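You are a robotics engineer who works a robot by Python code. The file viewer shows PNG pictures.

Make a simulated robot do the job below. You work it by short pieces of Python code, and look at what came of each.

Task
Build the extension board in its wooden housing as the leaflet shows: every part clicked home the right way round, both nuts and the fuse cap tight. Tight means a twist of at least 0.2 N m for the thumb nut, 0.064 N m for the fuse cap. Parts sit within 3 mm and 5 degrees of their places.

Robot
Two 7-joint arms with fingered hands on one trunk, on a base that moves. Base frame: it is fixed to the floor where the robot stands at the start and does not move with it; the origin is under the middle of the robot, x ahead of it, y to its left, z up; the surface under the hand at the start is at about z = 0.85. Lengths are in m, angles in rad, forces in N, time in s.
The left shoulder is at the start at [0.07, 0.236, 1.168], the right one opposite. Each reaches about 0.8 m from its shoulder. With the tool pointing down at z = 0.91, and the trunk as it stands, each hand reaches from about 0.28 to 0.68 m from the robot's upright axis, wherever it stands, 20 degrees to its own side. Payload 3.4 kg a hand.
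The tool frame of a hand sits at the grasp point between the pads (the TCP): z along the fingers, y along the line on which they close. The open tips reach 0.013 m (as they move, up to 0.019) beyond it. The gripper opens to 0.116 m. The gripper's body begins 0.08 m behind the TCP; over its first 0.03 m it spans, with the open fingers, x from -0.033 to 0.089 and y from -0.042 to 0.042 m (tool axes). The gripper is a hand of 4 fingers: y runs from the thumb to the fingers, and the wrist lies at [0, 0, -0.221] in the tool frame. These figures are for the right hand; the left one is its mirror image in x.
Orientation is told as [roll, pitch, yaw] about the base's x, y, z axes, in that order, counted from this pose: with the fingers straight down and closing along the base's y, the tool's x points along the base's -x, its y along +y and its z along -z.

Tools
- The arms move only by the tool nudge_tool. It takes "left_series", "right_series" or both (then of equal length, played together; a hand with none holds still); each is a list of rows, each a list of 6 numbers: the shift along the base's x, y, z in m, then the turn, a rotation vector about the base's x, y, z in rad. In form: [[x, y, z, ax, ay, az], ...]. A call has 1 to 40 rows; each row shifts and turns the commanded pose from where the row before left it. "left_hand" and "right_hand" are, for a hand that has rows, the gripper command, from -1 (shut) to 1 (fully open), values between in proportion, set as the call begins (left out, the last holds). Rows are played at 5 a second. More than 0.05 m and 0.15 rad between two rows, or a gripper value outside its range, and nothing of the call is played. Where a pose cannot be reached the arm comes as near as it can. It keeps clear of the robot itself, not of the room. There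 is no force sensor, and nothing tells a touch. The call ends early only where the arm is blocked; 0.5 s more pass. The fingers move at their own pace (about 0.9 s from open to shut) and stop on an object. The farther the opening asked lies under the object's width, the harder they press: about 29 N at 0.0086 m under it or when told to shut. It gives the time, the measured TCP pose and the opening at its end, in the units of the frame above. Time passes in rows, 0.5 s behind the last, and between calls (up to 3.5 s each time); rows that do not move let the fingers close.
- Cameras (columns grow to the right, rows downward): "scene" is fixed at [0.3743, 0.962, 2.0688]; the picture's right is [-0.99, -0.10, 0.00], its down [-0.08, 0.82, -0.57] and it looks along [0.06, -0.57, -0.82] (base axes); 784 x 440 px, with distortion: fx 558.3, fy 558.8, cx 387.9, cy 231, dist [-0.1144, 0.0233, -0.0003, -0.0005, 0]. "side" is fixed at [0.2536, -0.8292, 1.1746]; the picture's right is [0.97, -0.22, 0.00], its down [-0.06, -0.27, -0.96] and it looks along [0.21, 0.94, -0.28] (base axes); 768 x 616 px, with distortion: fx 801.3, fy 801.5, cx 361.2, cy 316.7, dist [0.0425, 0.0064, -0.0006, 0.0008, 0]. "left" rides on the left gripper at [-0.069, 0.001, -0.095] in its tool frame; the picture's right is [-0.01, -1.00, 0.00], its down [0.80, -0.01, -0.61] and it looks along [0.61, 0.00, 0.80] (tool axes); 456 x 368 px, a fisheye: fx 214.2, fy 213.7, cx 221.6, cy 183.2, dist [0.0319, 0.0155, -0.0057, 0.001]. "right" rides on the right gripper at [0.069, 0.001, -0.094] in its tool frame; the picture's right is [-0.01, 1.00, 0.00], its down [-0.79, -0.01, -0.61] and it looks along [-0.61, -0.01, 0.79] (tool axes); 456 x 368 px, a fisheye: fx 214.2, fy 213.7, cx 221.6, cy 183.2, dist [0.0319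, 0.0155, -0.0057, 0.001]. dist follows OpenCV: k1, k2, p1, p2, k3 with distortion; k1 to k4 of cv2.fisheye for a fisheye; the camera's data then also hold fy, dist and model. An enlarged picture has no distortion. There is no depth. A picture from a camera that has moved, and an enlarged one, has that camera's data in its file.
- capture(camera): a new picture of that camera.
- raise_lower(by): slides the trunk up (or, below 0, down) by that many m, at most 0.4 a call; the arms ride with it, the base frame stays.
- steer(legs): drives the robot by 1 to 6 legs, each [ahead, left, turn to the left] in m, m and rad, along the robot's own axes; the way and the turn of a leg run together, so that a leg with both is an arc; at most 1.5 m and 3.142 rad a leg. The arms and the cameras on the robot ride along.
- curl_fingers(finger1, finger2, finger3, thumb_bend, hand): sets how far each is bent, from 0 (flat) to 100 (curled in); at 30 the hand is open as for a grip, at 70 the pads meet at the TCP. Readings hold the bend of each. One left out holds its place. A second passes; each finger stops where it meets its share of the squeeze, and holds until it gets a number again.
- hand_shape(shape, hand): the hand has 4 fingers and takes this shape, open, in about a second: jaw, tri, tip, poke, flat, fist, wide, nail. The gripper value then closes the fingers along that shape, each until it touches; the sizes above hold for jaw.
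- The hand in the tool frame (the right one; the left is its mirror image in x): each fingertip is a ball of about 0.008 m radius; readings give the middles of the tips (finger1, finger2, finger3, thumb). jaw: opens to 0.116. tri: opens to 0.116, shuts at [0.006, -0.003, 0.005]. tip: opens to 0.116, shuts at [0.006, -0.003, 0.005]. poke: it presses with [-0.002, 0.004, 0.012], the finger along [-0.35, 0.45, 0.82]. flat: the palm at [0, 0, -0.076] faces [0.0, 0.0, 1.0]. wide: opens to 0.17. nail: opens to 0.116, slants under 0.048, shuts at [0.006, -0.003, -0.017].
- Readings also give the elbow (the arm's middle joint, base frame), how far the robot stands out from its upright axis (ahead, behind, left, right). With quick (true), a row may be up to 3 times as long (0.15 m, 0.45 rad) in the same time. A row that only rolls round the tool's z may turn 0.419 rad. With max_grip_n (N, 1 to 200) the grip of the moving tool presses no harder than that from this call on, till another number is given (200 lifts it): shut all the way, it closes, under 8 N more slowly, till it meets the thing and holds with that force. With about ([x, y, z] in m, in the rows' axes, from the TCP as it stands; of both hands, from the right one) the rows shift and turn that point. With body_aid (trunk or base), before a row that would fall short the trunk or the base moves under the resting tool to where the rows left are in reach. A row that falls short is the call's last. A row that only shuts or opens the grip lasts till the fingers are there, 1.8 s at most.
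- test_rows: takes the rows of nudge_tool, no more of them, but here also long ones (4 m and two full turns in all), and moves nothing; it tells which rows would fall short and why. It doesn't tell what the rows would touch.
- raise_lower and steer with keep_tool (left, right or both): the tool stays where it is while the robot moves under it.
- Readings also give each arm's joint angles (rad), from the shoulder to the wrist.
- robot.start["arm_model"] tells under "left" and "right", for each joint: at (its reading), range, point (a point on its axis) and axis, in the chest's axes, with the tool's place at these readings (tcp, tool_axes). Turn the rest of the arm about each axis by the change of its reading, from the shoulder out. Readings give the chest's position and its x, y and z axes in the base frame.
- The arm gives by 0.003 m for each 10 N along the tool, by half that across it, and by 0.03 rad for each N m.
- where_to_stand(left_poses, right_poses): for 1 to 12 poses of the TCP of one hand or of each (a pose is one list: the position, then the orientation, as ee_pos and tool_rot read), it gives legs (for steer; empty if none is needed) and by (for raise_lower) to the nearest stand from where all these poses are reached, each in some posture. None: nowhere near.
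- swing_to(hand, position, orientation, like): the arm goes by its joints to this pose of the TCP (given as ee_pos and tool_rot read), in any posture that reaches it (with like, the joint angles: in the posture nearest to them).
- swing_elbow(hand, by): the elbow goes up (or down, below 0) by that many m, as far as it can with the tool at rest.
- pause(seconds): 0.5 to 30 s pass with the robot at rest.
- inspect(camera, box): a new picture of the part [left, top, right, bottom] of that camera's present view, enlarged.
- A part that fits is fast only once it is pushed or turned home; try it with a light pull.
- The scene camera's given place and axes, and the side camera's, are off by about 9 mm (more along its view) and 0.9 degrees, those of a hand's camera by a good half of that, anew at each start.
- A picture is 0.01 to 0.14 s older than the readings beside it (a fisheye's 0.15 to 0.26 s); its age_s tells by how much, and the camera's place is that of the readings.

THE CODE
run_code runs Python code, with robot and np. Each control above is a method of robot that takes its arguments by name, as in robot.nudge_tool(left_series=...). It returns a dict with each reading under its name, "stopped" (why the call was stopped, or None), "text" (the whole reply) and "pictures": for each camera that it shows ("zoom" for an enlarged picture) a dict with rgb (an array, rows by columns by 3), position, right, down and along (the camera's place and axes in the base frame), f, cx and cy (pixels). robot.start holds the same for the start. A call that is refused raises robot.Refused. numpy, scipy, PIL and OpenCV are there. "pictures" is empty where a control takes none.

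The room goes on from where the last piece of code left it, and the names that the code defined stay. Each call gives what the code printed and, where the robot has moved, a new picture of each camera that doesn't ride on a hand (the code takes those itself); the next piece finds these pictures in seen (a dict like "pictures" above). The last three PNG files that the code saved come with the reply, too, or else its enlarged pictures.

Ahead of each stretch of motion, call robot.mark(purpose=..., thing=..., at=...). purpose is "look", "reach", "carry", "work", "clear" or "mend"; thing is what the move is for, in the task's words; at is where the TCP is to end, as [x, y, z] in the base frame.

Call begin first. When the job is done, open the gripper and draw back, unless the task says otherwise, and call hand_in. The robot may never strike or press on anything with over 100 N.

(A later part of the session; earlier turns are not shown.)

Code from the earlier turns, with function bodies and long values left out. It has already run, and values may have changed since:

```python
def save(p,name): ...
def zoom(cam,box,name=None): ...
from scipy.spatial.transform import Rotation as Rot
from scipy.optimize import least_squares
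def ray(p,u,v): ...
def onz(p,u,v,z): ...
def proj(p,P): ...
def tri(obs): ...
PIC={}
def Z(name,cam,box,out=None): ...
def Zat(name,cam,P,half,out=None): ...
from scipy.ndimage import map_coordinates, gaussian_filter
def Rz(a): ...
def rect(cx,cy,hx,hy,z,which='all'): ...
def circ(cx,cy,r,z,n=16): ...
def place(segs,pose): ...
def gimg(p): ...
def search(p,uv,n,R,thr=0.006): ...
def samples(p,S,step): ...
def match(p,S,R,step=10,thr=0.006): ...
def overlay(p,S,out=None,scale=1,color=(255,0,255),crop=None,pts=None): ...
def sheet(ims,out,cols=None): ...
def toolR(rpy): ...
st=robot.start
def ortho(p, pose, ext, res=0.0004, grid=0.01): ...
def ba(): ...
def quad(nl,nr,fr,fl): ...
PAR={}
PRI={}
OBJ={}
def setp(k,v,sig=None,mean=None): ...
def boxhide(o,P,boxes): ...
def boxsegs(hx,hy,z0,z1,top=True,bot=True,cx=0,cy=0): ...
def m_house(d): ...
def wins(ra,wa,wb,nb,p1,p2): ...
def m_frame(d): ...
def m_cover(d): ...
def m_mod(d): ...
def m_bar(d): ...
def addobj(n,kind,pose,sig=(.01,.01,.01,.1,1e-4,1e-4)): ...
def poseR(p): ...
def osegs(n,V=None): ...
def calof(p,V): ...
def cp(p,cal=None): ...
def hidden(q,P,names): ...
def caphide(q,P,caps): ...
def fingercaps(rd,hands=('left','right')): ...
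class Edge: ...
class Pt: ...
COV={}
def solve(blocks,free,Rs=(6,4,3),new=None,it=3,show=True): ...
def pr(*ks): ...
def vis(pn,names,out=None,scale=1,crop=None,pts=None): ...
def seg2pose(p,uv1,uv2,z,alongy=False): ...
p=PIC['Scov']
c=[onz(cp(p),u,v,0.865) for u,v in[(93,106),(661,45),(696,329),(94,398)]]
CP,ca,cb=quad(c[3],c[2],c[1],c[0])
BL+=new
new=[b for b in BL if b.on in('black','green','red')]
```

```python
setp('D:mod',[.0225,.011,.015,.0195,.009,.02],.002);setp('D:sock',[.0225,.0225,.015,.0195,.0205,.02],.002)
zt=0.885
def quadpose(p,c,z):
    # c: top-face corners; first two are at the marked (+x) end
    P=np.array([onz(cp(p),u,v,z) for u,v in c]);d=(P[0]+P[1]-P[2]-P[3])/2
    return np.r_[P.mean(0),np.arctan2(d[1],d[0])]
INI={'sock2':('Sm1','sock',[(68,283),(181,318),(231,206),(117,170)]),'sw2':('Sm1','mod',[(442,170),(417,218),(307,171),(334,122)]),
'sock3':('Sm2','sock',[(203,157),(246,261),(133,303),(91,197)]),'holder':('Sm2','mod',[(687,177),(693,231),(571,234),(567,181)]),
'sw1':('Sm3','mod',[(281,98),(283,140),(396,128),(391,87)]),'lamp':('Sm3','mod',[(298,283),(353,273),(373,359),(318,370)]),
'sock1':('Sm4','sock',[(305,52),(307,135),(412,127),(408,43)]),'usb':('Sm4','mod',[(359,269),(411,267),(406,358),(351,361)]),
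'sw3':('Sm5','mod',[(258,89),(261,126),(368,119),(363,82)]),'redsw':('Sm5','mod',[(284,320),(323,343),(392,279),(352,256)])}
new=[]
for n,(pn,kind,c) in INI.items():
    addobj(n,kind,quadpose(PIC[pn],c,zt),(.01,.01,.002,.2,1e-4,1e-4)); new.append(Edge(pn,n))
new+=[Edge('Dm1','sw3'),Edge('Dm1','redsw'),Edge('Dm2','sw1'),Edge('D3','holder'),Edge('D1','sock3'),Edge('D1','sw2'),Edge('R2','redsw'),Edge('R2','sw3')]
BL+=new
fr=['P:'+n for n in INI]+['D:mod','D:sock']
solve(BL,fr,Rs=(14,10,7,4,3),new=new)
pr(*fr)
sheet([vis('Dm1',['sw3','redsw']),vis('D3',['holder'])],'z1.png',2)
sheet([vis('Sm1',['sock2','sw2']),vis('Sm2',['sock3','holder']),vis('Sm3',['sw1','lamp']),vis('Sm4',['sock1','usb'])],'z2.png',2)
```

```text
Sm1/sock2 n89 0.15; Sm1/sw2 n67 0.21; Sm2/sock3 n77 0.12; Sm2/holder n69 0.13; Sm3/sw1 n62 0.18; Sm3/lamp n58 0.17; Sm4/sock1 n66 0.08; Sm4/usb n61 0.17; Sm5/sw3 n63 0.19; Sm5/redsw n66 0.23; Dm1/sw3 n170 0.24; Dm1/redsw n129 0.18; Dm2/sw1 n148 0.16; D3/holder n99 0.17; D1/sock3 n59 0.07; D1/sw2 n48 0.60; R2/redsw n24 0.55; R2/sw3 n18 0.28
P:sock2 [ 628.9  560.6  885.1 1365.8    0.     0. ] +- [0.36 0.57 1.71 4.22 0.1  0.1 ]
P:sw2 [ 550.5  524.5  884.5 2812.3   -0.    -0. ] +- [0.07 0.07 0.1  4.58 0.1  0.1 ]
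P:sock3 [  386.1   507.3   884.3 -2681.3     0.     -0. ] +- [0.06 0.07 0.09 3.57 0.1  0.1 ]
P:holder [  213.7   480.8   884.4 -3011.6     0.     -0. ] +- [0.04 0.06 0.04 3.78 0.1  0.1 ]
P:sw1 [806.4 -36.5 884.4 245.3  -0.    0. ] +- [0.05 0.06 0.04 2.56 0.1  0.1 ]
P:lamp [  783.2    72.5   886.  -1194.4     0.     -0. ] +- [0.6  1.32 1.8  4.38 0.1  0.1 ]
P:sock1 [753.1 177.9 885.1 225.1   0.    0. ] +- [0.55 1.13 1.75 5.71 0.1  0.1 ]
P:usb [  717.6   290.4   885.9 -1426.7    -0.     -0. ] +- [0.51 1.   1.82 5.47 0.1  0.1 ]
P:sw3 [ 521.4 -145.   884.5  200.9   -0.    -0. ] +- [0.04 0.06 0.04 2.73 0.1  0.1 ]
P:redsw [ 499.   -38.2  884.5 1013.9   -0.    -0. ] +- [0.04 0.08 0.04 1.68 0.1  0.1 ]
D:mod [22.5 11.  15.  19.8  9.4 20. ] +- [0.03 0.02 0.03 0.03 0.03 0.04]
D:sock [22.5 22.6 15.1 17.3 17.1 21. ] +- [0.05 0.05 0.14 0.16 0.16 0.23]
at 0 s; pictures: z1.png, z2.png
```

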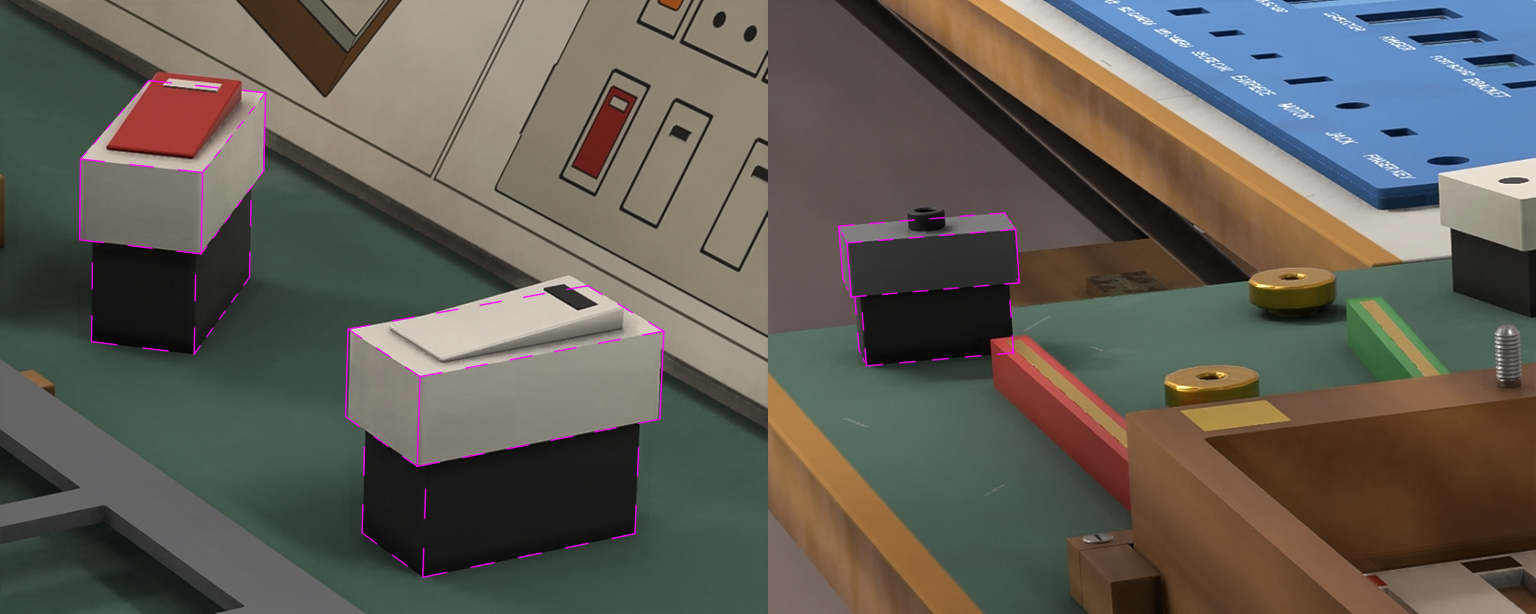

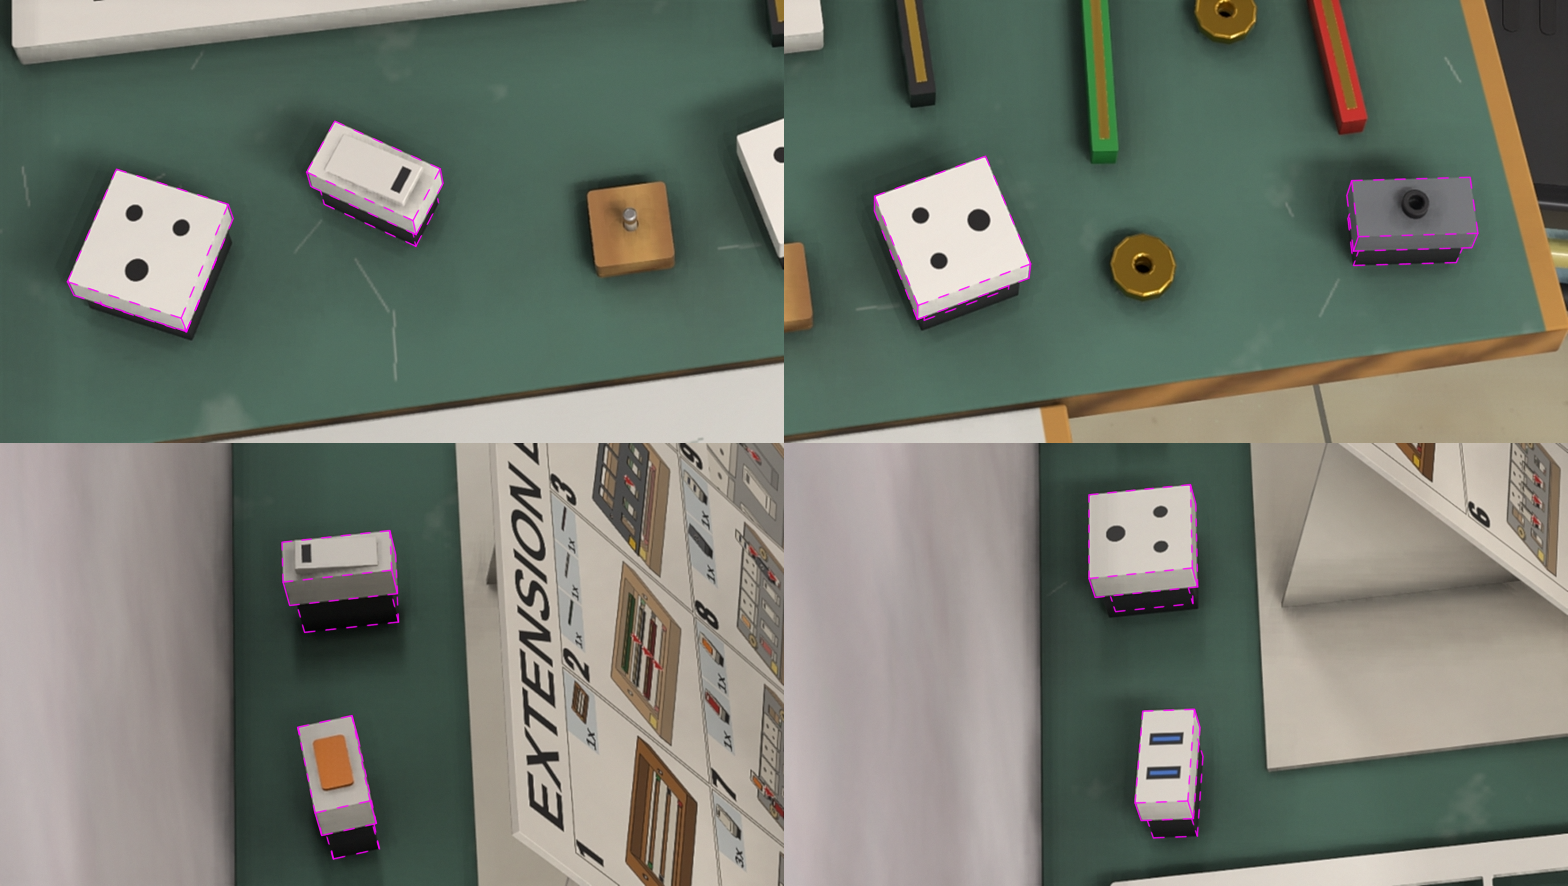

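```python
setp('D:sock',[.0225,.0225,.015,.0198,.0209,.02],2e-4);setp('D:mod',[.0225,.011,.015,.0198,.0094,.02],1e-4)
for n in INI:
    po=PAR['P:'+n].copy();po[2]=.8845;addobj(n,OBJ[n],po,(.01,.01,.0004,.2,1e-4,1e-4))
solve(BL,fr,Rs=(5,3),new=[b for b in BL if b.on in INI],show=False)
solve(BL,['C:*','P:*','D:*','X:*'],Rs=(3,),show=False)
lib=r'''
AM=robot.start['arm_model']
def fk(h,q):
    m=AM[h];R=np.eye(3);t=np.zeros(3);pts=[];ax=[]
    for i in range(7):
        a=R@np.array(m['axis'][i]);a/=np.linalg.norm(a);p=R@np.array(m['point'][i])+t
        pts.append(p);ax.append(a)
        Q=Rot.from_rotvec(a*(q[i]-m['at'][i])).as_matrix();R=Q@R;t=Q@(t-p)+p
    return R@np.array(m['tcp'])+t,R@np.array(m['tool_axes']).T,np.array(pts),np.array(ax)
def ik(h,P,R,q0,chest=None,elbz=None):
    c,yaw=(np.array(RD['chest position']),RD['robot x, y, heading'][2]) if chest is None else (np.array(chest[:3]),chest[3])
    Pl=Rz(-yaw)@(np.array(P)-c);Rl=Rz(-yaw)@R;rg=np.array(AM[h]['range'])
    def f(q):
        p,r,pts,_=fk(h,q);e=[(p-Pl)*100,Rot.from_matrix(r@Rl.T).as_rotvec()*30,(q-q0)*0.02]
        if elbz is not None: e.append([(pts[3][2]+c[2]-elbz)*1.0])
        return np.concatenate(e)
    s=least_squares(f,np.clip(q0,rg[:,0]+1e-3,rg[:,1]-1e-3),bounds=(rg[:,0],rg[:,1]))
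    p,r,pts,ax=fk(h,s.x)
    return s.x,np.linalg.norm(s.fun[:3])/100+np.linalg.norm(s.fun[3:6])/30*.2,pts@Rz(yaw).T+c,ax@Rz(yaw).T
def down(yaw): return toolR([0,0,yaw])
def meas(h,rd=None):
    rd=rd or RD; return np.array(rd[h+'_ee_pos']),toolR(rd[h+'_tool_rot'])
def rv(R): return Rot.from_matrix(R).as_rotvec()
def rm(v): return Rot.from_rotvec(v).as_matrix()
def plan(P0,R0,wps,v=0.04,w=0.14,blend=0.04,vend=None,n=None):
    # wps: list of (P,R or None[,turn rotvec]); returns poses along a corner-rounded path with eased speed
    Ps=[np.array(P0)];Rs=[R0];dr=[]
    for wp in wps:
        Ps.append(np.array(wp[0],float));R=Rs[-1] if wp[1] is None else wp[1]
        d=rv(R@Rs[-1].T)
        if len(wp)>2 and d[2]*wp[2]<0: d=d-2*np.pi*d/np.linalg.norm(d)
        dr.append(d);Rs.append(R)
    cost=np.array([max(np.linalg.norm(Ps[i+1]-Ps[i])/v,np.linalg.norm(dr[i])/w,1e-6) for i in range(len(dr))])
    T=np.r_[0,np.cumsum(cost)];M=2000;s=np.linspace(0,T[-1],M)
    X=np.stack([np.interp(s,T,np.array(Ps)[:,k]) for k in range(3)],1);u=np.interp(s,T,np.arange(len(T)))
    if len(dr)>1 and blend>0:
        k=int(min(blend/v,0.9*min(cost[0],cost[-1]))/T[-1]*M)
        if k>1:
            def sm(a):
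                b=np.concatenate([2*a[0]-a[k:0:-1],a,2*a[-1]-a[-2:-k-2:-1]]);return np.convolve(b,np.ones(2*k+1)/(2*k+1),'valid')
            X=np.stack([sm(X[:,j]) for j in range(3)],1)
    N=n or int(np.ceil(T[-1]-1e-6))+(2 if T[-1]>2.5 else 1 if T[-1]>0.8 else 0);N=max(N,1)
    wt=np.ones(N)
    if N>=5: wt[0]=.45;wt[1]=.85;wt[-1]=.3;wt[-2]=.7
    elif N>=2: wt[0]=.7;wt[-1]=.5
    ss=np.cumsum(wt)/wt.sum()*T[-1];out=[]
    for x in ss:
        uu=np.interp(x,s,u);i=min(int(uu),len(dr)-1)
        out.append((np.array([np.interp(x,s,X[:,j]) for j in range(3)]),rm(dr[i]*(uu-i))@Rs[i]))
    return out
def torows(P0,R0,poses):
    rows=[]
    for P,R in poses: rows.append([float(x) for x in np.r_[P-P0,rv(R@R0.T)]]);P0,R0=P,R
    return rows
def g(width): return float(np.clip(width/0.058-1,-1,1))
def mk(left=None,right=None,**kw):
    W={h:w for h,w in(('left',left),('right',right)) if w is not None}
    N=max(len(plan(*CMD[h],w,**kw)) for h,w in W.items())
    kw=dict(kw);kw['n']=N
    PO={h:plan(*CMD[h],w,**kw) for h,w in W.items()}
    return PO,{h+'_series':torows(*CMD[h],PO[h]) for h in W}
def test(left=None,right=None,**kw):
    PO,a=mk(left,right,**kw);r=robot.test_rows(**a);print(len(list(a.values())[0]),'rows:',r['text']);return r
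def status(h):
    P,R=meas(h);print(' ',h,'t=%.1f'%RD['time'],P,np.array(RD[h+'_tool_rot']),'w',RD[h+'_width'],'meas-cmd',np.round((P-CMD[h][0])*1000,1),np.round(rv(R@CMD[h][1].T)*1000,1))
def took(r):
    global RD,NSHOT
    RD=r;NSHOT+=1
    if r.get('stopped'): print('STOPPED',r['stopped'])
def go(left=None,right=None,lg=None,rg=None,force=None,hold=0,pre=0,quiet=False,**kw):
    PO,a=mk(left,right,**kw)
    for k in a: a[k]=[[0.]*6]*pre+a[k]+[[0.]*6]*hold
    if lg is not None: a['left_hand']=lg
    if rg is not None: a['right_hand']=rg
    if force is not None: a['max_grip_n']=force
    r=robot.nudge_tool(**a);took(r)
    for h in PO:
        CMD[h]=PO[h][-1]
        if r.get('stopped'): print(r['text']);CMD[h]=meas(h)
        if not quiet: status(h)
    if r.get('stopped'): raise RuntimeError('stopped')
    return r
def grip(h,val,force=None,rows=1):
    a={h+'_series':[[0.]*6]*rows,h+'_hand':val}
    if force is not None: a['max_grip_n']=force
    r=robot.nudge_tool(**a);took(r);status(h);return r
def snap(name,cam,P=None,half=None,out=None,box=None):
    if box is not None: p=Z(name,cam,box)
    elif P is None:
        p=robot.capture(camera=cam)['pictures'][cam];p['cam']=cam;PIC[name]=p
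    else:
        full=robot.capture(camera=cam)['pictures'][cam];full['cam']=cam
        u,v=proj(cp(full),P)[0];H,W=full['rgb'].shape[:2];hx=half*{'scene':784/443,'side':768/614}.get(cam,1)
        u=np.clip(u,hx,W-hx);v=np.clip(v,half,H-half);p=Z(name,cam,[u-hx,v-half,u+hx,v+half])
    if cam in('left','right'):
        p['shot']='%s%d'%(cam,NSHOT)
        if 'S:'+p['shot'] not in PAR: setp('S:'+p['shot'],np.zeros(6),[3e-4]*3+[1.2e-3]*3)
    p['caps']=fingercaps(RD);p['rd']={k:v for k,v in RD.items() if k!='pictures'}
    if out: save(p,out)
    return p
def H2W(x,y,z):
    p=PAR['P:house'];return p[:3]+Rz(p[3])@np.array([x,y,z])
'''
open('lib4.py','w').write(lib); exec(lib)
RD=robot.start;NSHOT=0
CMD={h:(np.array(RD[h+'_ee_pos']),down(0)) for h in('left','right')}
TH=PAR['P:house'][3]
for h,P,y in [('left',PAR['P:green'][:3],PAR['P:green'][3]+s*np.pi/2) for s in(1,-1)]+[('left',H2W(.032,0,-.02),TH+s*np.pi/2) for s in(1,-1)]+[('right',P,TH+s*np.pi/2) for P in(PAR['P:frame'][:3]+[0,0,.15],PAR['P:frame'][:3],H2W(0,0,.01)) for s in(1,-1)]:
    q=np.array(RD[h+'_joint angles']);P0,R0=meas(h)
    for Pp,Rr in plan(P0,R0,[(P,down(y))],v=.1,w=.4): q,e,pts,_=ik(h,Pp,Rr,q)
    print(h,np.round(P,3),round(y,2),q.round(2),round(e,4),pts[3].round(3))
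for s in(1,-1):
    test(left=[(PAR['P:green'][:3]+[0,0,.06],down(PAR['P:green'][3]+s*np.pi/2))],right=[(PAR['P:frame'][:3]+[0,0,.15],down(TH+s*np.pi/2))])
```

```text
left [0.34  0.377 0.863] 1.69 [-0.32  1.08  0.24  2.19 -2.02  1.75  0.56] 0.0 [0.057 0.481 1.043]
left [0.34  0.377 0.863] -1.45 [-0.43  1.25  0.27  2.19 -1.91  1.6  -2.52] 0.0 [0.061 0.499 1.086]
left [0.393 0.127 0.875] 1.81 [-1.13  2.57  0.86  2.05 -1.42  1.01  1.53] 0.0 [0.295 0.368 1.254]
left [0.393 0.127 0.875] -1.33 [-1.13  2.57  0.86  2.05 -1.42  1.01 -1.61] 0.0 [0.295 0.368 1.255]
right [ 0.409 -0.177  1.011] 1.81 [ 1.3   0.86 -1.06  2.05  1.55 -1.92 -2.23] 0.0 [ 0.267 -0.425  1.127]
right [ 0.409 -0.177  1.011] -1.33 [ 1.33  0.87 -1.09  2.05  1.57 -1.9   0.91] 0.0 [ 0.266 -0.427  1.133]
right [ 0.409 -0.177  0.861] 1.81 [ 1.17  0.92 -1.4   2.03  1.29 -1.55 -2.28] 0.0 [ 0.248 -0.435  1.098]
right [ 0.409 -0.177  0.861] -1.33 [ 1.07  0.9  -1.29  2.03  1.25 -1.6   0.85] 0.0 [ 0.244 -0.433  1.083]
right [0.362 0.119 0.905] 1.81 [ 1.37 -0.08 -1.52  1.51  1.37 -1.62 -1.8 ] 0.0 [ 0.337 -0.184  1.116]
right [0.362 0.119 0.905] -1.33 [ 1.29 -0.09 -1.45  1.51  1.28 -1.69  1.32] 0.0 [ 0.332 -0.183  1.097]
15 rows: every row is in reach
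left fingertips at the last pose, as now bent (base frame): [[0.272, 0.386, 0.918], [0.276, 0.348, 0.918], [0.407, 0.365, 0.918], [0.403, 0.402, 0.918]]
right fingertips at the last pose, as now bent (base frame): [[0.348, -0.212, 1.006], [0.339, -0.176, 1.006], [0.468, -0.144, 1.006], [0.477, -0.181, 1.006]]
13 rows: every row is in reach
left fingertips at the last pose, as now bent (base frame): [[0.407, 0.364, 0.918], [0.402, 0.402, 0.918], [0.271, 0.386, 0.918], [0.276, 0.348, 0.918]]
right fingertips at the last pose, as now bent (base frame): [[0.467, -0.144, 1.006], [0.476, -0.181, 1.006], [0.348, -0.212, 1.006], [0.339, -0.175, 1.006]]
at 0 s; pictures: scene, side
```

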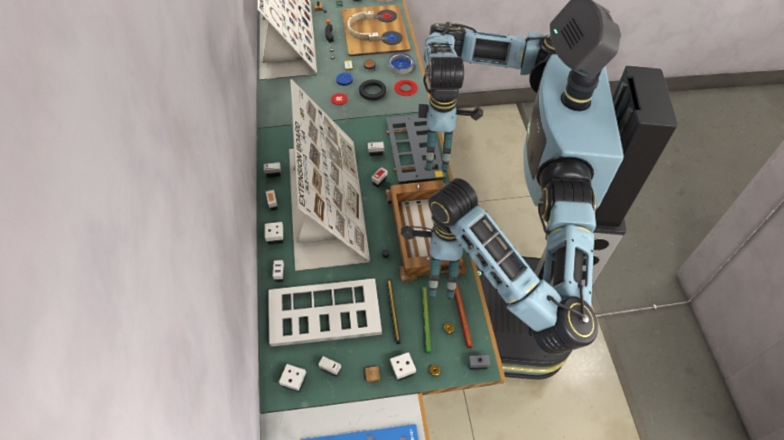

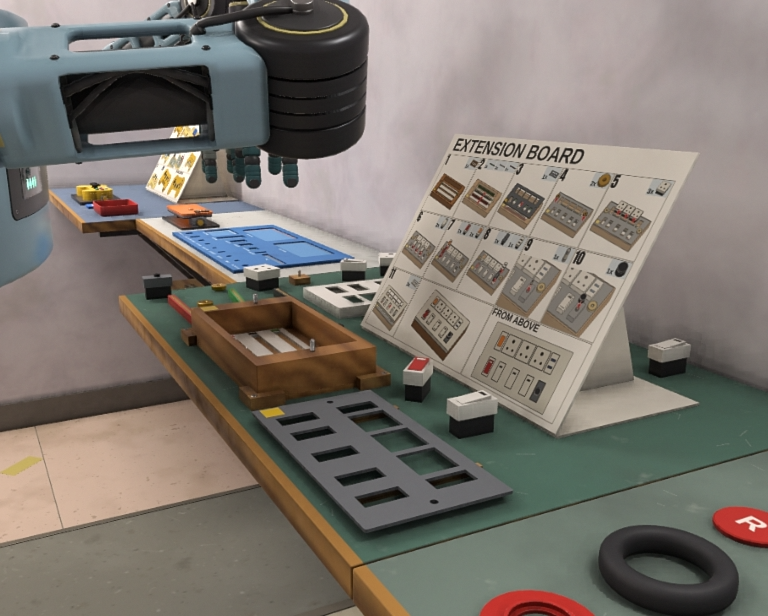

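```python
def bar_grasp(n,off=-0.010):
    p=PAR['P:'+n]; return p[:3]+Rz(p[3])@[0,off,0]+[0,0,0.003], down(p[3]-np.pi/2)   # ball centres 2 mm under the top
P,R=bar_grasp('green')
robot.mark(purpose='reach',thing='green bar',at=P.tolist())
go(left=[(P+[0,0,.05],R)],right=[(PAR['P:frame'][:3]+[0,0,.16],down(TH+np.pi/2))],lg=g(.028))
print(RD['text'])
snap('l1','left',out='z1.png');snap('r1','right',out='z2.png')
```

```text
left t=4.4 [0.341  0.3646 0.9167] [-0.004 -0.003 -1.452] w 0.0264 meas-cmd [-0.6 -2.4  1.2] [-3.5  3.6 -4.4]
  right t=4.4 [ 0.4087 -0.1784  1.0206] [-0.001 -0.002  1.81 ] w 0.1161 meas-cmd [-0.3 -1.7  0. ] [ 2.2 -0.5  0.6]
time: 4.4
left_ee_pos: [0.341, 0.3646, 0.9167]
left_tool_rot: [-0.004, -0.003, -1.452]
left_width: 0.0264
left_shape: jaw
left_bend: [60.0, 60.0, 61.0, 61.0]
left_fingertips: [[-0.0191, 0.0214, 0.0047], [0.0187, 0.0223, 0.0049], [0.0185, -0.0219, 0.0053], [-0.0185, -0.0223, 0.0053]]
left_joint angles: [-0.405, 1.306, 0.401, 2.255, -1.768, 1.71, -2.457]
left_elbow: [0.0685, 0.5028, 1.0999]
right_ee_pos: [0.4087, -0.1784, 1.0206]
right_tool_rot: [-0.001, -0.002, 1.81]
right_width: 0.1161
right_shape: jaw
right_bend: [30.0, 30.0, 30.0, 30.0]
right_fingertips: [[0.0188, 0.0657, 0.0048], [-0.0187, 0.0656, 0.005], [-0.0187, -0.0662, 0.0049], [0.0191, -0.0654, 0.0055]]
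right_joint angles: [1.583, 0.922, -1.342, 2.053, 1.689, -1.775, -2.238]
right_elbow: [0.2584, -0.4373, 1.177]
left joints allow a turn about the tool's z of: [0.524, -5.411]
right joints allow a turn about the tool's z of: [5.236, -0.698]
trunk travel left (down, up): [-0.675, 0.265]
robot x, y, heading: [-0.0004, -0.0016, 0.004]
stands out: [0.488, 0.263, 0.576, 0.503]
chest position: [0.0006, 0.0006, 1.1681]
chest axes: [[1.0, 0.0, -0.0019], [0.0, 1.0, -0.0005], [0.0019, 0.0005, 1.0]]
at 4 s; pictures: scene, side, z1.png, z2.png
```

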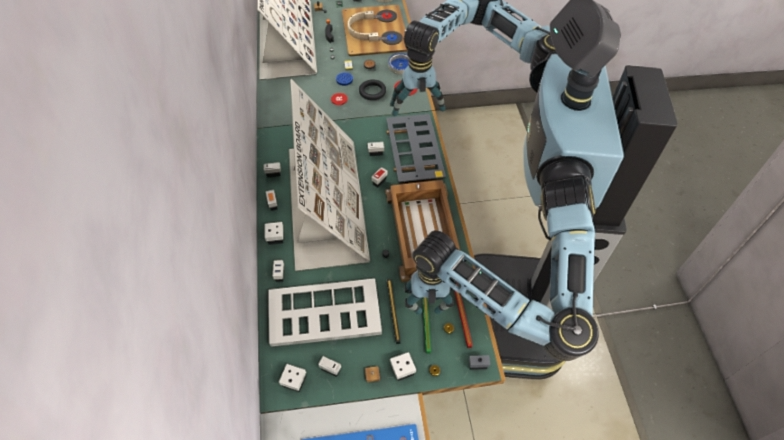

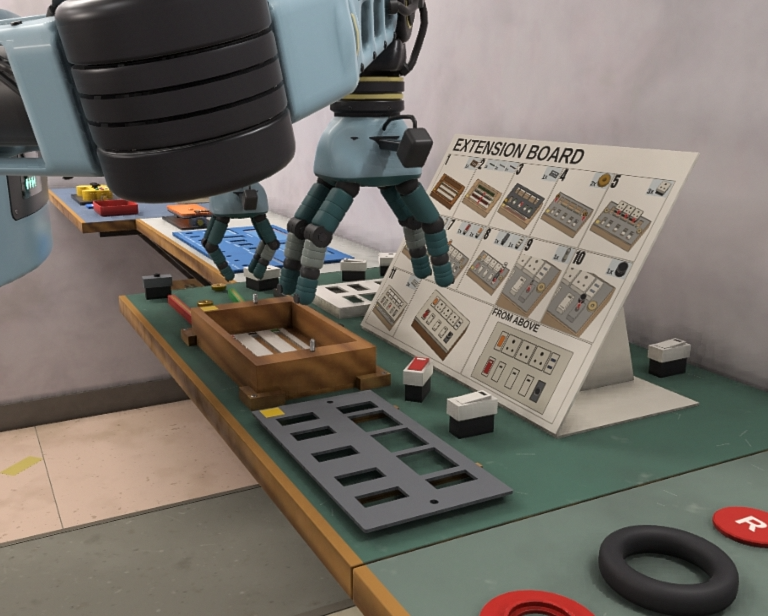

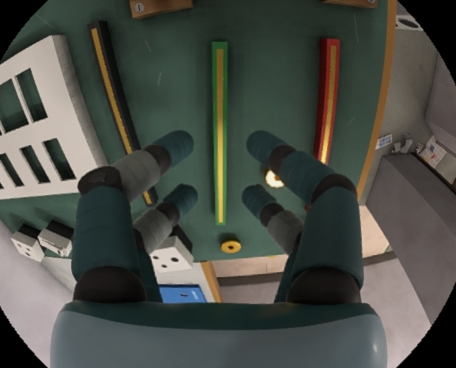

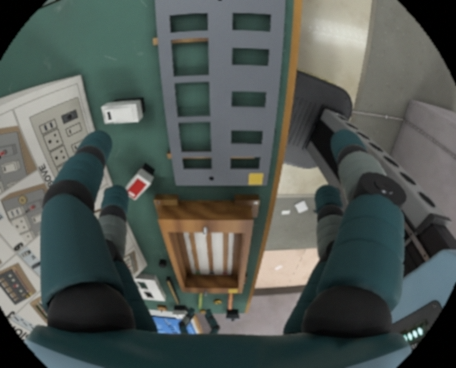

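```python
new=[]
def E(pn,*ons,occ=(),**kw):
    for o in ons: new.append(Edge(pn,o,occ,**kw))
snap('l1a','left',box=[160,10,290,140]);snap('l1b','left',box=[165,130,280,260]);snap('l1c','left',box=[10,10,190,200]);snap('l1d','left',box=[270,5,420,170])
snap('r1a','right',box=[145,0,295,120]);snap('r1b','right',box=[145,90,295,205]);snap('r1c','right',box=[145,185,275,305]);snap('r1d','right',box=[90,85,175,210])
snap('s1a','scene',H2W(0,0,-.02),50);snap('d1a','side',[.34,.365,.915],52)
E('l1a','green');E('l1b','green');E('l1c','black','cover');E('l1d','red');E('l1','green','red','black','cover');E('r1a','frame');E('r1b','frame');E('r1c','house');E('r1d','sw3','redsw')
BL+=new
solve(BL,['S:*'],Rs=(12,8),new=new,show=False)
solve(BL,['C:*','P:*','D:*','X:*','S:*'],Rs=(6,4,3),new=new)
pr('C:scene','C:side','C:left','C:right','S:left1','S:right1','P:house','P:green','P:frame')
for pn,h in[('l1','left'),('r1','right'),('L1','left'),('R1','right')]:
    p=PIC[pn];rd=p.get('rd',st);P,R=meas(h,rd);print(pn,(p['position']-P)@R,np.array([p['right'],p['down'],p['along']])@R, p['age_s'])
sheet([vis(n,['green','red','black','cover']) for n in['l1a','l1b']]+[vis(n,['frame','house']) for n in['r1b','r1c']],'z1.png',2);save(PIC['d1a'],'z2.png')
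```

```text
l1a/green n98 0.36; l1b/green n155 0.28; l1c/black n86 0.45; l1c/cover n271 1.00; l1d/red n67 1.58; l1/green n93 0.70; l1/red n54 1.06; l1/black n65 0.28; l1/cover n86 0.57; r1a/frame n276 0.09; r1b/frame n293 0.10; r1c/house n322 0.23; r1d/sw3 n81 0.27; r1d/redsw n52 0.24
C:scene [ -6.1  -8.  -11.   -8.3   5.    5.5] +- [0.88 0.66 0.61 0.44 0.6  0.71]
C:side [-6.1  0.8 -4.7  6.8  6.4  6. ] +- [0.77 0.34 0.45 0.31 0.74 0.41]
C:left [  3.    0.4  -3.2   2.8 -11.6   8.3] +- [0.23 0.31 0.22 1.01 0.61 0.7 ]
C:right [ 1.1  0.3  8.7  0.2 -6.6  0.1] +- [0.3  0.26 0.19 0.8  0.77 0.63]
S:left1 [ 0.6  0.2 -1.1  1.8  1.2 -3.1] +- [0.24 0.23 0.2  1.02 0.7  0.61]
S:right1 [-0.2 -0.4 -0.7  2.8  0.4 -0.4] +- [0.27 0.24 0.18 0.76 0.78 0.55]
P:house [362.  120.6 894.6 232.7   0.    0. ] +- [0.15 0.19 0.13 0.85 0.1  0.1 ]
P:green [341.7 378.4 862.7 117.3  -0.    0. ] +- [0.23 0.22 0.15 0.87 0.1  0.1 ]
P:frame [ 407.  -175.6  860.6  232.3    0.    -0. ] +- [0.29 0.21 0.16 0.85 0.1  0.1 ]
l1 [-0.0682  0.0014 -0.0956] [[-0.0075 -0.9999 -0.0011]
 [ 0.7943 -0.0053 -0.6075]
 [ 0.6074 -0.0055  0.7944]] 0.214
r1 [ 0.0679  0.0029 -0.095 ] [[-0.0091  0.9999 -0.0017]
 [-0.794  -0.0083 -0.6079]
 [-0.608  -0.0043  0.7939]] 0.162
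L1 [-0.0698 -0.0001 -0.0942] [[-0.0092 -1.      0.0006]
 [ 0.7954 -0.0077 -0.606 ]
 [ 0.6059 -0.0051  0.7955]] 0.216
R1 [ 0.0702  0.0002 -0.0952] [[-0.0069  1.      0.001 ]
 [-0.795  -0.0049 -0.6066]
 [-0.6066 -0.005   0.7949]] 0.163
at 4 s; pictures: z1.png, z2.png
```

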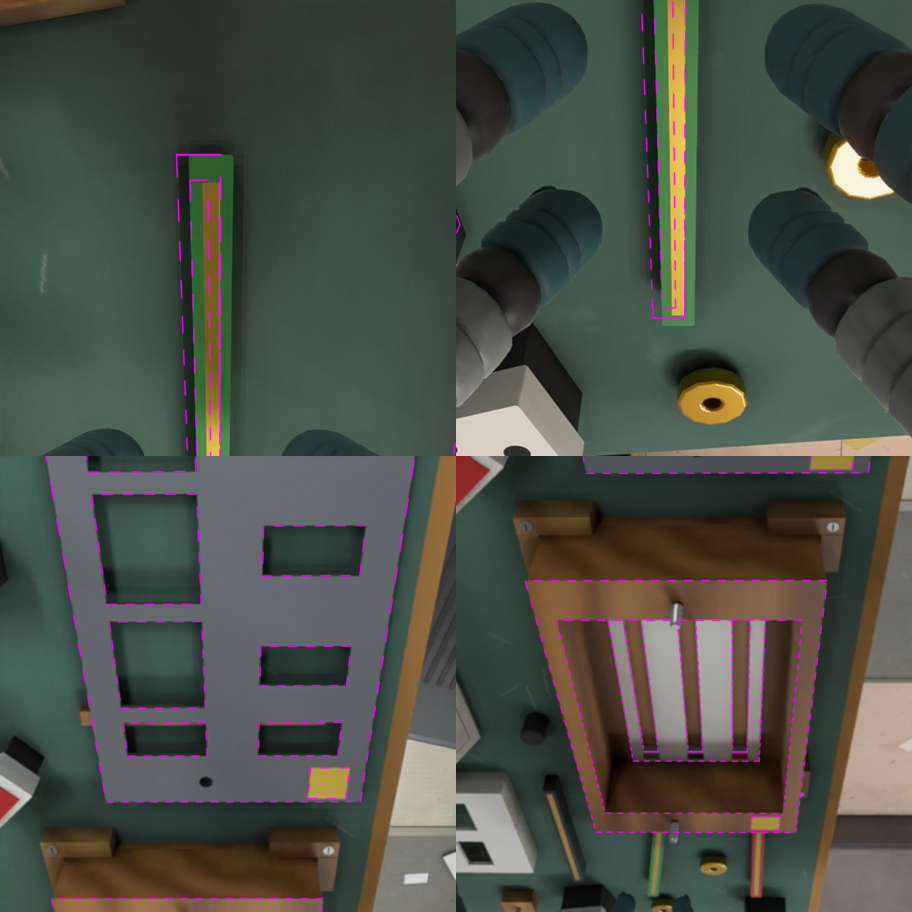

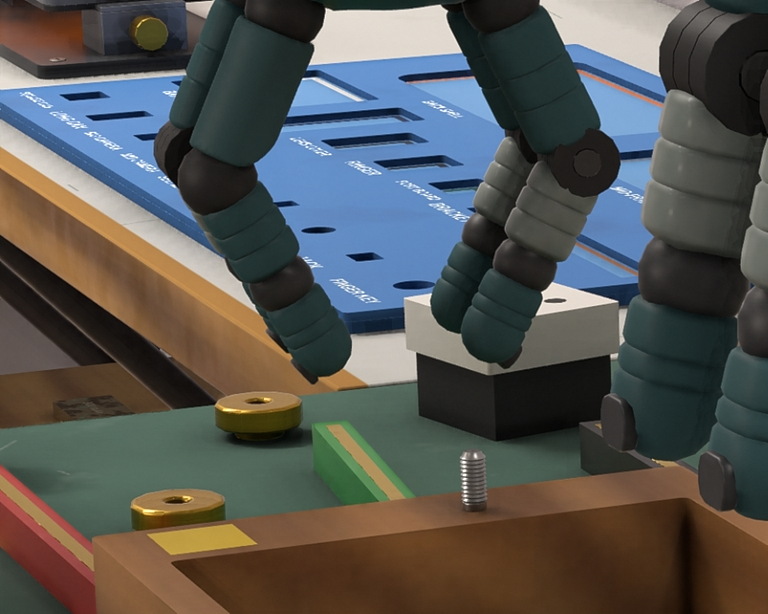

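```python
lib=r'''
def gxy(p):
    if '_gx' not in p:
        a=gaussian_filter(gimg(p),(0.7,0.7,0));p['_gy'],p['_gx']=np.gradient(a,axis=(0,1))
    return p['_gx'],p['_gy']
def coarse(blocks,key,idx,rng,step,clip=0.025):
    import itertools
    pre=[]
    for b in blocks:
        p=PIC[b.pn];S=osegs(b.on);i,t=samples(p,S,8)
        if len(i)==0: continue
        q=cp(p);P=S[i,0]+(S[i,1]-S[i,0])*t[:,None];ok=~hidden(q,P,[b.on]+b.occ)
        if p.get('caps'): ok&=~caphide(q,P,p['caps'])
        uv=proj(q,P);H,W=p['rgb'].shape[:2];ok&=(uv[:,0]>0)&(uv[:,0]<W)&(uv[:,1]>0)&(uv[:,1]<H)
        if ok.sum()==0: continue
        tt=proj(q,P+(S[i,1]-S[i,0])*.01)-uv;tt/=np.linalg.norm(tt,axis=1,keepdims=True)
        pre.append((b,p,i[ok],t[ok],np.stack([tt[ok,1],-tt[ok,0]],1)))
    base=PAR[key].copy();best=(-1,None)
    for d in itertools.product(*[np.arange(-r,r+1e-9,s) for r,s in zip(rng,step)]):
        PAR[key]=base.copy();PAR[key][list(idx)]+=d;sc=0;cache={}
        for b,p,i,t,n in pre:
            if b.on not in cache: cache[b.on]=osegs(b.on)
            S=cache[b.on];uv=np.round(proj(cp(p),S[i,0]+(S[i,1]-S[i,0])*t[:,None])).astype(int)
            gx,gy=gxy(p);H,W=gx.shape[:2];u=np.clip(uv[:,0],0,W-1);v=np.clip(uv[:,1],0,H-1)
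            sc+=np.minimum(np.linalg.norm(gx[v,u]*n[:,:1]+gy[v,u]*n[:,1:],axis=1),clip).sum()
        if sc>best[0]: best=(sc,PAR[key].copy())
    PAR[key]=best[1];return np.round((best[1]-base)[list(idx)]*1000,1)
'''
open('lib5.py','w').write(lib); exec(lib)
SN=[7e-4]*3+[1.5e-3]*3
src=open('lib4.py').read().replace("[3e-4]*3+[1.2e-3]*3","SN");open('lib4.py','w').write(src);exec(src)
for n,p in PIC.items():
    if p['cam'] in('left','right') and 'shot' not in p: p['shot']=p['cam']+'0'
for k in['left0','right0','left1','right1']: setp('S:'+k,np.zeros(6),SN)
L=[b for b in new if PIC[b.pn]['cam']=='left']
BL0=[b for b in BL if b not in L]
solve(BL0,['C:*','P:*','D:*','X:*','S:*'],Rs=(3,),show=False)
print(coarse(L,'S:left1',(0,1,2),(.005,.005,.004),(.0007,.0007,.002)))
PRI['S:left1']=(np.zeros(6),np.array([.01]*3+[.01]*3))
solve(L,['S:left1'],Rs=(5,3))
PRI['S:left1']=(np.zeros(6),np.array(SN))
solve(BL,['C:*','P:*','D:*','X:*','S:*'],Rs=(3,3),new=[],it=4,show=False)
solve(BL,['C:*','P:*','D:*','X:*','S:*'],Rs=(3,),show=False)
pr('C:scene','C:side','C:left','C:right','S:left0','S:right0','S:left1','S:right1','P:house','P:green','P:frame')
print([(b.pn,b.on,round(np.median(np.abs(b.res(PAR)))*.7,2)) for b in L])
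for n in['l1','l1a','l1d','r1','r1d']: print(PIC[n]['position'],PIC[n]['right'],PIC[n]['along'])
sheet([vis(n,['green','red','black','cover']) for n in['l1a','l1b','l1c','l1d']],'z1.png',2)
```

```text
[-2.2 -2.9 -2. ]
l1a/green n112 0.10; l1b/green n201 0.16; l1c/black n85 0.17; l1c/cover n271 0.10; l1d/red n76 0.09; l1/green n94 0.51; l1/red n59 0.32; l1/black n68 0.50; l1/cover n88 0.20
C:scene [ -1.5  -7.3 -10.5  -7.9   1.8   1.8] +- [1.02 0.69 0.66 0.44 0.71 0.89]
C:side [-1.2  0.6 -4.7  6.5  1.8  4.8] +- [1.   0.35 0.57 0.31 0.96 0.46]
C:left [ 2.2  0.3 -2.2  5.3 -8.   2.9] +- [0.55 0.57 0.54 1.39 1.24 1.32]
C:right [-0.4  0.1  8.2  1.7 -3.  -3.6] +- [0.6  0.55 0.54 1.19 1.31 1.35]
S:left0 [ 0.6  1.5 -0.1 -0.3 -0.   1.9] +- [0.54 0.54 0.52 1.24 1.1  1.08]
S:right0 [ 0.6  0.6  0.8 -1.4 -0.6 -0. ] +- [0.58 0.54 0.51 1.18 1.16 1.09]
S:left1 [-0.5 -1.4 -0.   0.8 -0.7 -1.6] +- [0.53 0.54 0.52 1.25 1.11 1.08]
S:right1 [-0.7 -0.6 -0.6  1.5  0.3 -0.3] +- [0.58 0.54 0.52 1.16 1.17 1.1 ]
P:house [362.1 120.1 894.5 237.5  -0.   -0. ] +- [0.21 0.37 0.13 1.07 0.1  0.1 ]
P:green [340.5 378.  862.6 122.2   0.    0. ] +- [0.31 0.39 0.15 1.09 0.1  0.1 ]
P:frame [ 408.6 -175.8  860.5  237.1    0.    -0. ] +- [0.39 0.4  0.16 1.07 0.1  0.1 ]
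[('l1a', 'green', np.float64(0.12)), ('l1b', 'green', np.float64(0.2)), ('l1c', 'black', np.float64(0.16)), ('l1c', 'cover', np.float64(0.1)), ('l1d', 'red', np.float64(0.14)), ('l1', 'green', np.float64(0.52)), ('l1', 'red', np.float64(0.21)), ('l1', 'black', np.float64(0.32)), ('l1', 'cover', np.float64(0.19))]
[0.3508 0.2974 1.0125] [-0.992  -0.1259  0.0051] [-0.0803  0.5997 -0.7962]
[0.3508 0.2974 1.0125] [-0.992  -0.1259  0.0051] [-0.0803  0.5997 -0.7962]
[0.3508 0.2974 1.0125] [-0.992  -0.1259  0.0051] [-0.0803  0.5997 -0.7962]
[ 0.4219 -0.2453  1.1155] [-0.9736 -0.2281  0.0007] [-0.1395  0.5934 -0.7927]
[ 0.4219 -0.2453  1.1155] [-0.9736 -0.2281  0.0007] [-0.1395  0.5934 -0.7927]
at 4 s; pictures: z1.png
```

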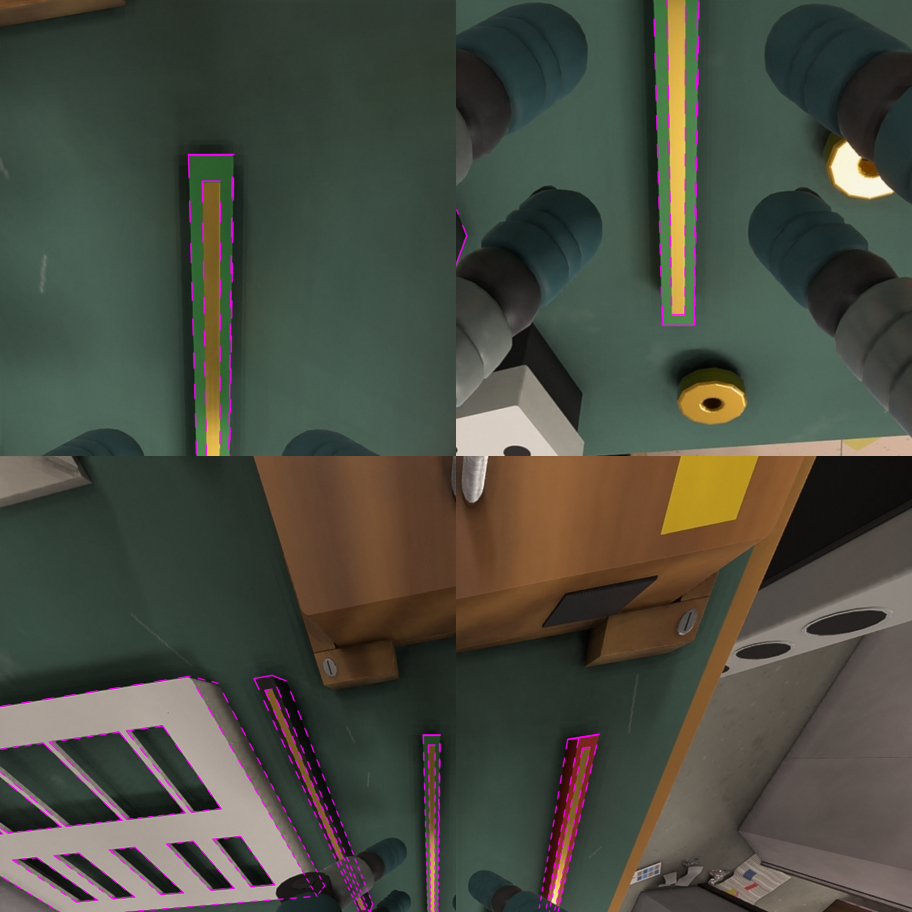

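```python
lib=r'''
MNT={}
def camT(p):
    q=cp(p);return q['position'],np.stack([q['right'],q['down'],q['along']],1)
def updmount(verbose=False):
    for h in('left','right'):
        seen_={};
        for n,p in PIC.items():
            if p['cam']==h and 'S:'+p['shot'] in COV and p['shot'] not in seen_ and p['shot'] not in BAD:
                P,R=meas(h,p.get('rd',robot.start));c,Rc=camT(p);seen_[p['shot']]=((c-P)@R,R.T@Rc)
        t=np.array([v[0] for v in seen_.values()]);Rs=Rot.from_matrix(np.array([v[1] for v in seen_.values()]))
        MNT[h]=(t.mean(0),Rs.mean().as_matrix())
        if verbose: print(h,len(t),'mount',t.mean(0)*1000,'sd',t.std(0)*1000,'rot sd',(Rs*Rs.mean().inv()).as_rotvec().std(0)*1000)
def truepose(pn):
    p=PIC[pn];c,Rc=camT(p);t,Rm=MNT[p['cam']];R=Rc@Rm.T;return c-R@t,R
def rpy(R): return Rot.from_matrix(R@np.diag([-1.,1,-1])).as_euler('xyz')
def sphere(p,C,r=.008):
    q=cp(p);d=C-q['position'];d/=np.linalg.norm(d);a=np.cross(d,[0,0,1.]);a/=np.linalg.norm(a);b=np.cross(d,a)
    t=np.linspace(0,2*np.pi,25);P=C+r*(np.cos(t)[:,None]*a+np.sin(t)[:,None]*b);return [(P[i],P[i+1]) for i in range(0,24,2)]
def tips(h,P,R,rd=None): return P+np.array((rd or RD)[h+'_fingertips'])@R.T
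'''
open('lib6.py','w').write(lib); exec(lib)
BAD=set()
BL=[b for b in BL if b.pn!='l1']
updmount(True)
P,R=truepose('l1a');print(P,rpy(R),'true-cmd',(P-CMD['left'][0])*1000,rv(R@CMD['left'][1].T)*1000)
T=P+np.array([[-.019,.022,.005],[.019,.022,.005],[.019,-.022,.005],[-.019,-.022,.005]])@R.T
a=overlay(PIC['d1a'],sum([sphere(PIC['d1a'],c) for c in T],[]),scale=2.5,crop=(250,250,560,400))
b=overlay(PIC['l1b'],sum([sphere(PIC['l1b'],c) for c in T],[]),scale=1.7,crop=(0,0,456,300))
sheet([a,b],'z1.png',1)
```

```text
left 2 mount [-70.0821  -1.6631 -96.8257] sd [0.3084 1.3059 0.1789] rot sd [0.4695 0.3866 0.3148]
right 2 mount [ 63.8816   1.1409 -88.5973] sd [0.1951 0.7553 0.1077] rot sd [1.616  0.5879 0.7291]
[0.3424 0.3645 0.9165] [-0.0035 -0.0026 -1.4517] true-cmd [ 0.7686 -2.484   1.0107] [-3.0198  3.1898 -4.0845]
at 4 s; pictures: z1.png
```

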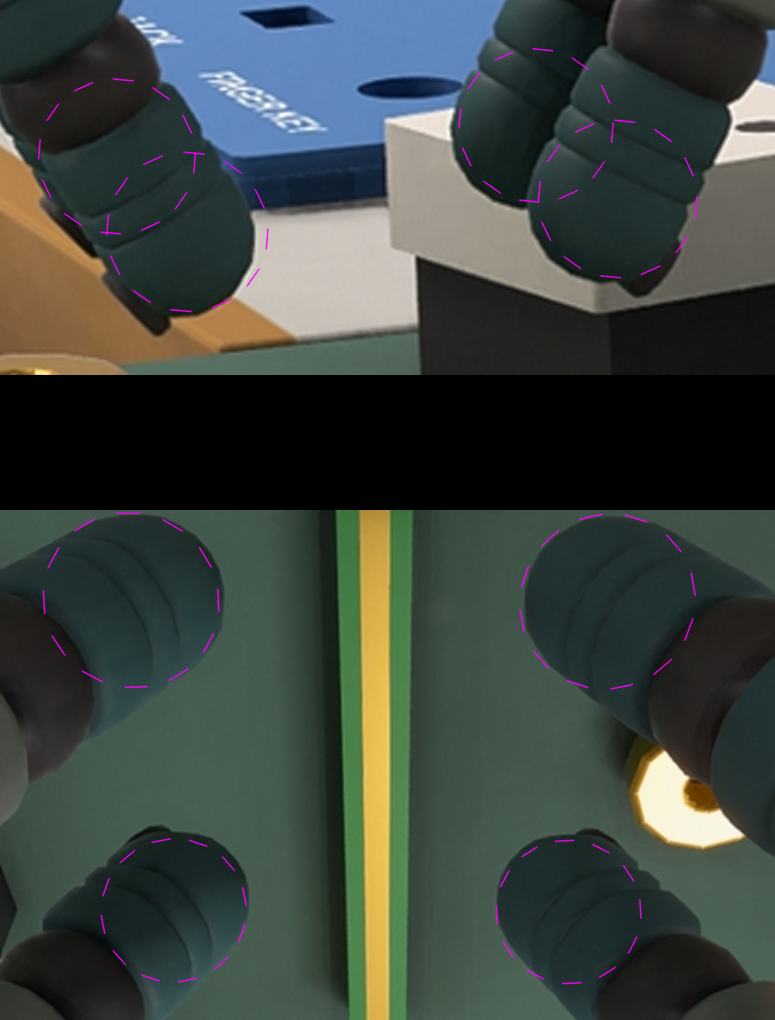

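```python
lib=r'''
OFF={'left':(np.zeros(3),np.zeros(3)),'right':(np.zeros(3),np.zeros(3))}
def setoff(pn):
    h=PIC[pn]['cam'];P,R=truepose(pn);OFF[h]=(P-CMD[h][0],rv(R@CMD[h][1].T))
    print(' true',h,P,rpy(R),'true-cmd',np.round(OFF[h][0]*1000,2),np.round(OFF[h][1]*1000,1));return P,R
def C_(h,P,R): return (np.array(P)-OFF[h][0],rm(-OFF[h][1])@R)
def U(z): return np.array([0,0,z])
'''
open('lib7.py','w').write(lib); exec(lib)
setoff('l1a');setoff('r1a')
P,R=bar_grasp('green');P[2]=0.8626-0.0017+0.005
go(left=[C_('left',P,R)],v=.025)
snap('l2a','left',box=[160,0,290,130]);snap('l2b','left',box=[160,130,285,265]);snap('l2c','left',box=[40,20,190,200]);snap('l2d','left',box=[290,20,420,170])
new=[];E('l2a','green');E('l2b','green');E('l2c','black','cover');E('l2d','red')
def locate(new,key,rng=.003,show=True):
    m,s=PRI[key];PRI[key]=(m,np.array([.01]*6))
    d=coarse(new,key,(0,1,2),(rng,rng,rng*.67),(rng/6,rng/6,rng*.67))
    PRI[key]=(m,np.array(s)*3);solve(new,[key],Rs=(6,4,3),show=show);PRI[key]=(m,s);pr(key)
locate(new,'S:left%d'%NSHOT);BL+=new
Pt_,Rt=setoff('l2a');print('err',(Pt_-P)*1000,rv(Rt@R.T)*1000)
sheet([vis(n,['green','red','black','cover']) for n in['l2a','l2b']],'z1.png',2)
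```

```text
true left [0.3424 0.3645 0.9165] [-0.0035 -0.0026 -1.4517] true-cmd [ 0.77 -2.48  1.01] [-3.   3.2 -4.1]
 true right [ 0.4078 -0.1785  1.0207] [ 0.0006 -0.0014  1.8093] true-cmd [-1.14 -1.8   0.12] [ 1.2  0.9 -0.1]
  left t=6.1 [0.34   0.3679 0.8664] [ 0.001  0.005 -1.45 ] w 0.0264 meas-cmd [-1.  -2.7  1.5] [ 2.1  2.8 -5.5]
l2a/green n78 0.24; l2b/green n239 0.29; l2c/black n181 0.32; l2c/cover n119 0.11; l2d/red n78 0.16
S:left2 [ 0.7  0.8  0.2  1.6 -3.7  1.4] +- [0.06 0.1  0.05 0.9  0.45 0.35]
 true left [0.3405 0.3683 0.8665] [ 0.0039  0.0048 -1.451 ] true-cmd [-0.48 -2.29  1.65] [ 2.2 -0.  -6.5]
err [-1.2487  0.1973  0.6384] [ 5.2234 -3.2524 -2.4436]
at 6 s; pictures: scene, side, z1.png
```

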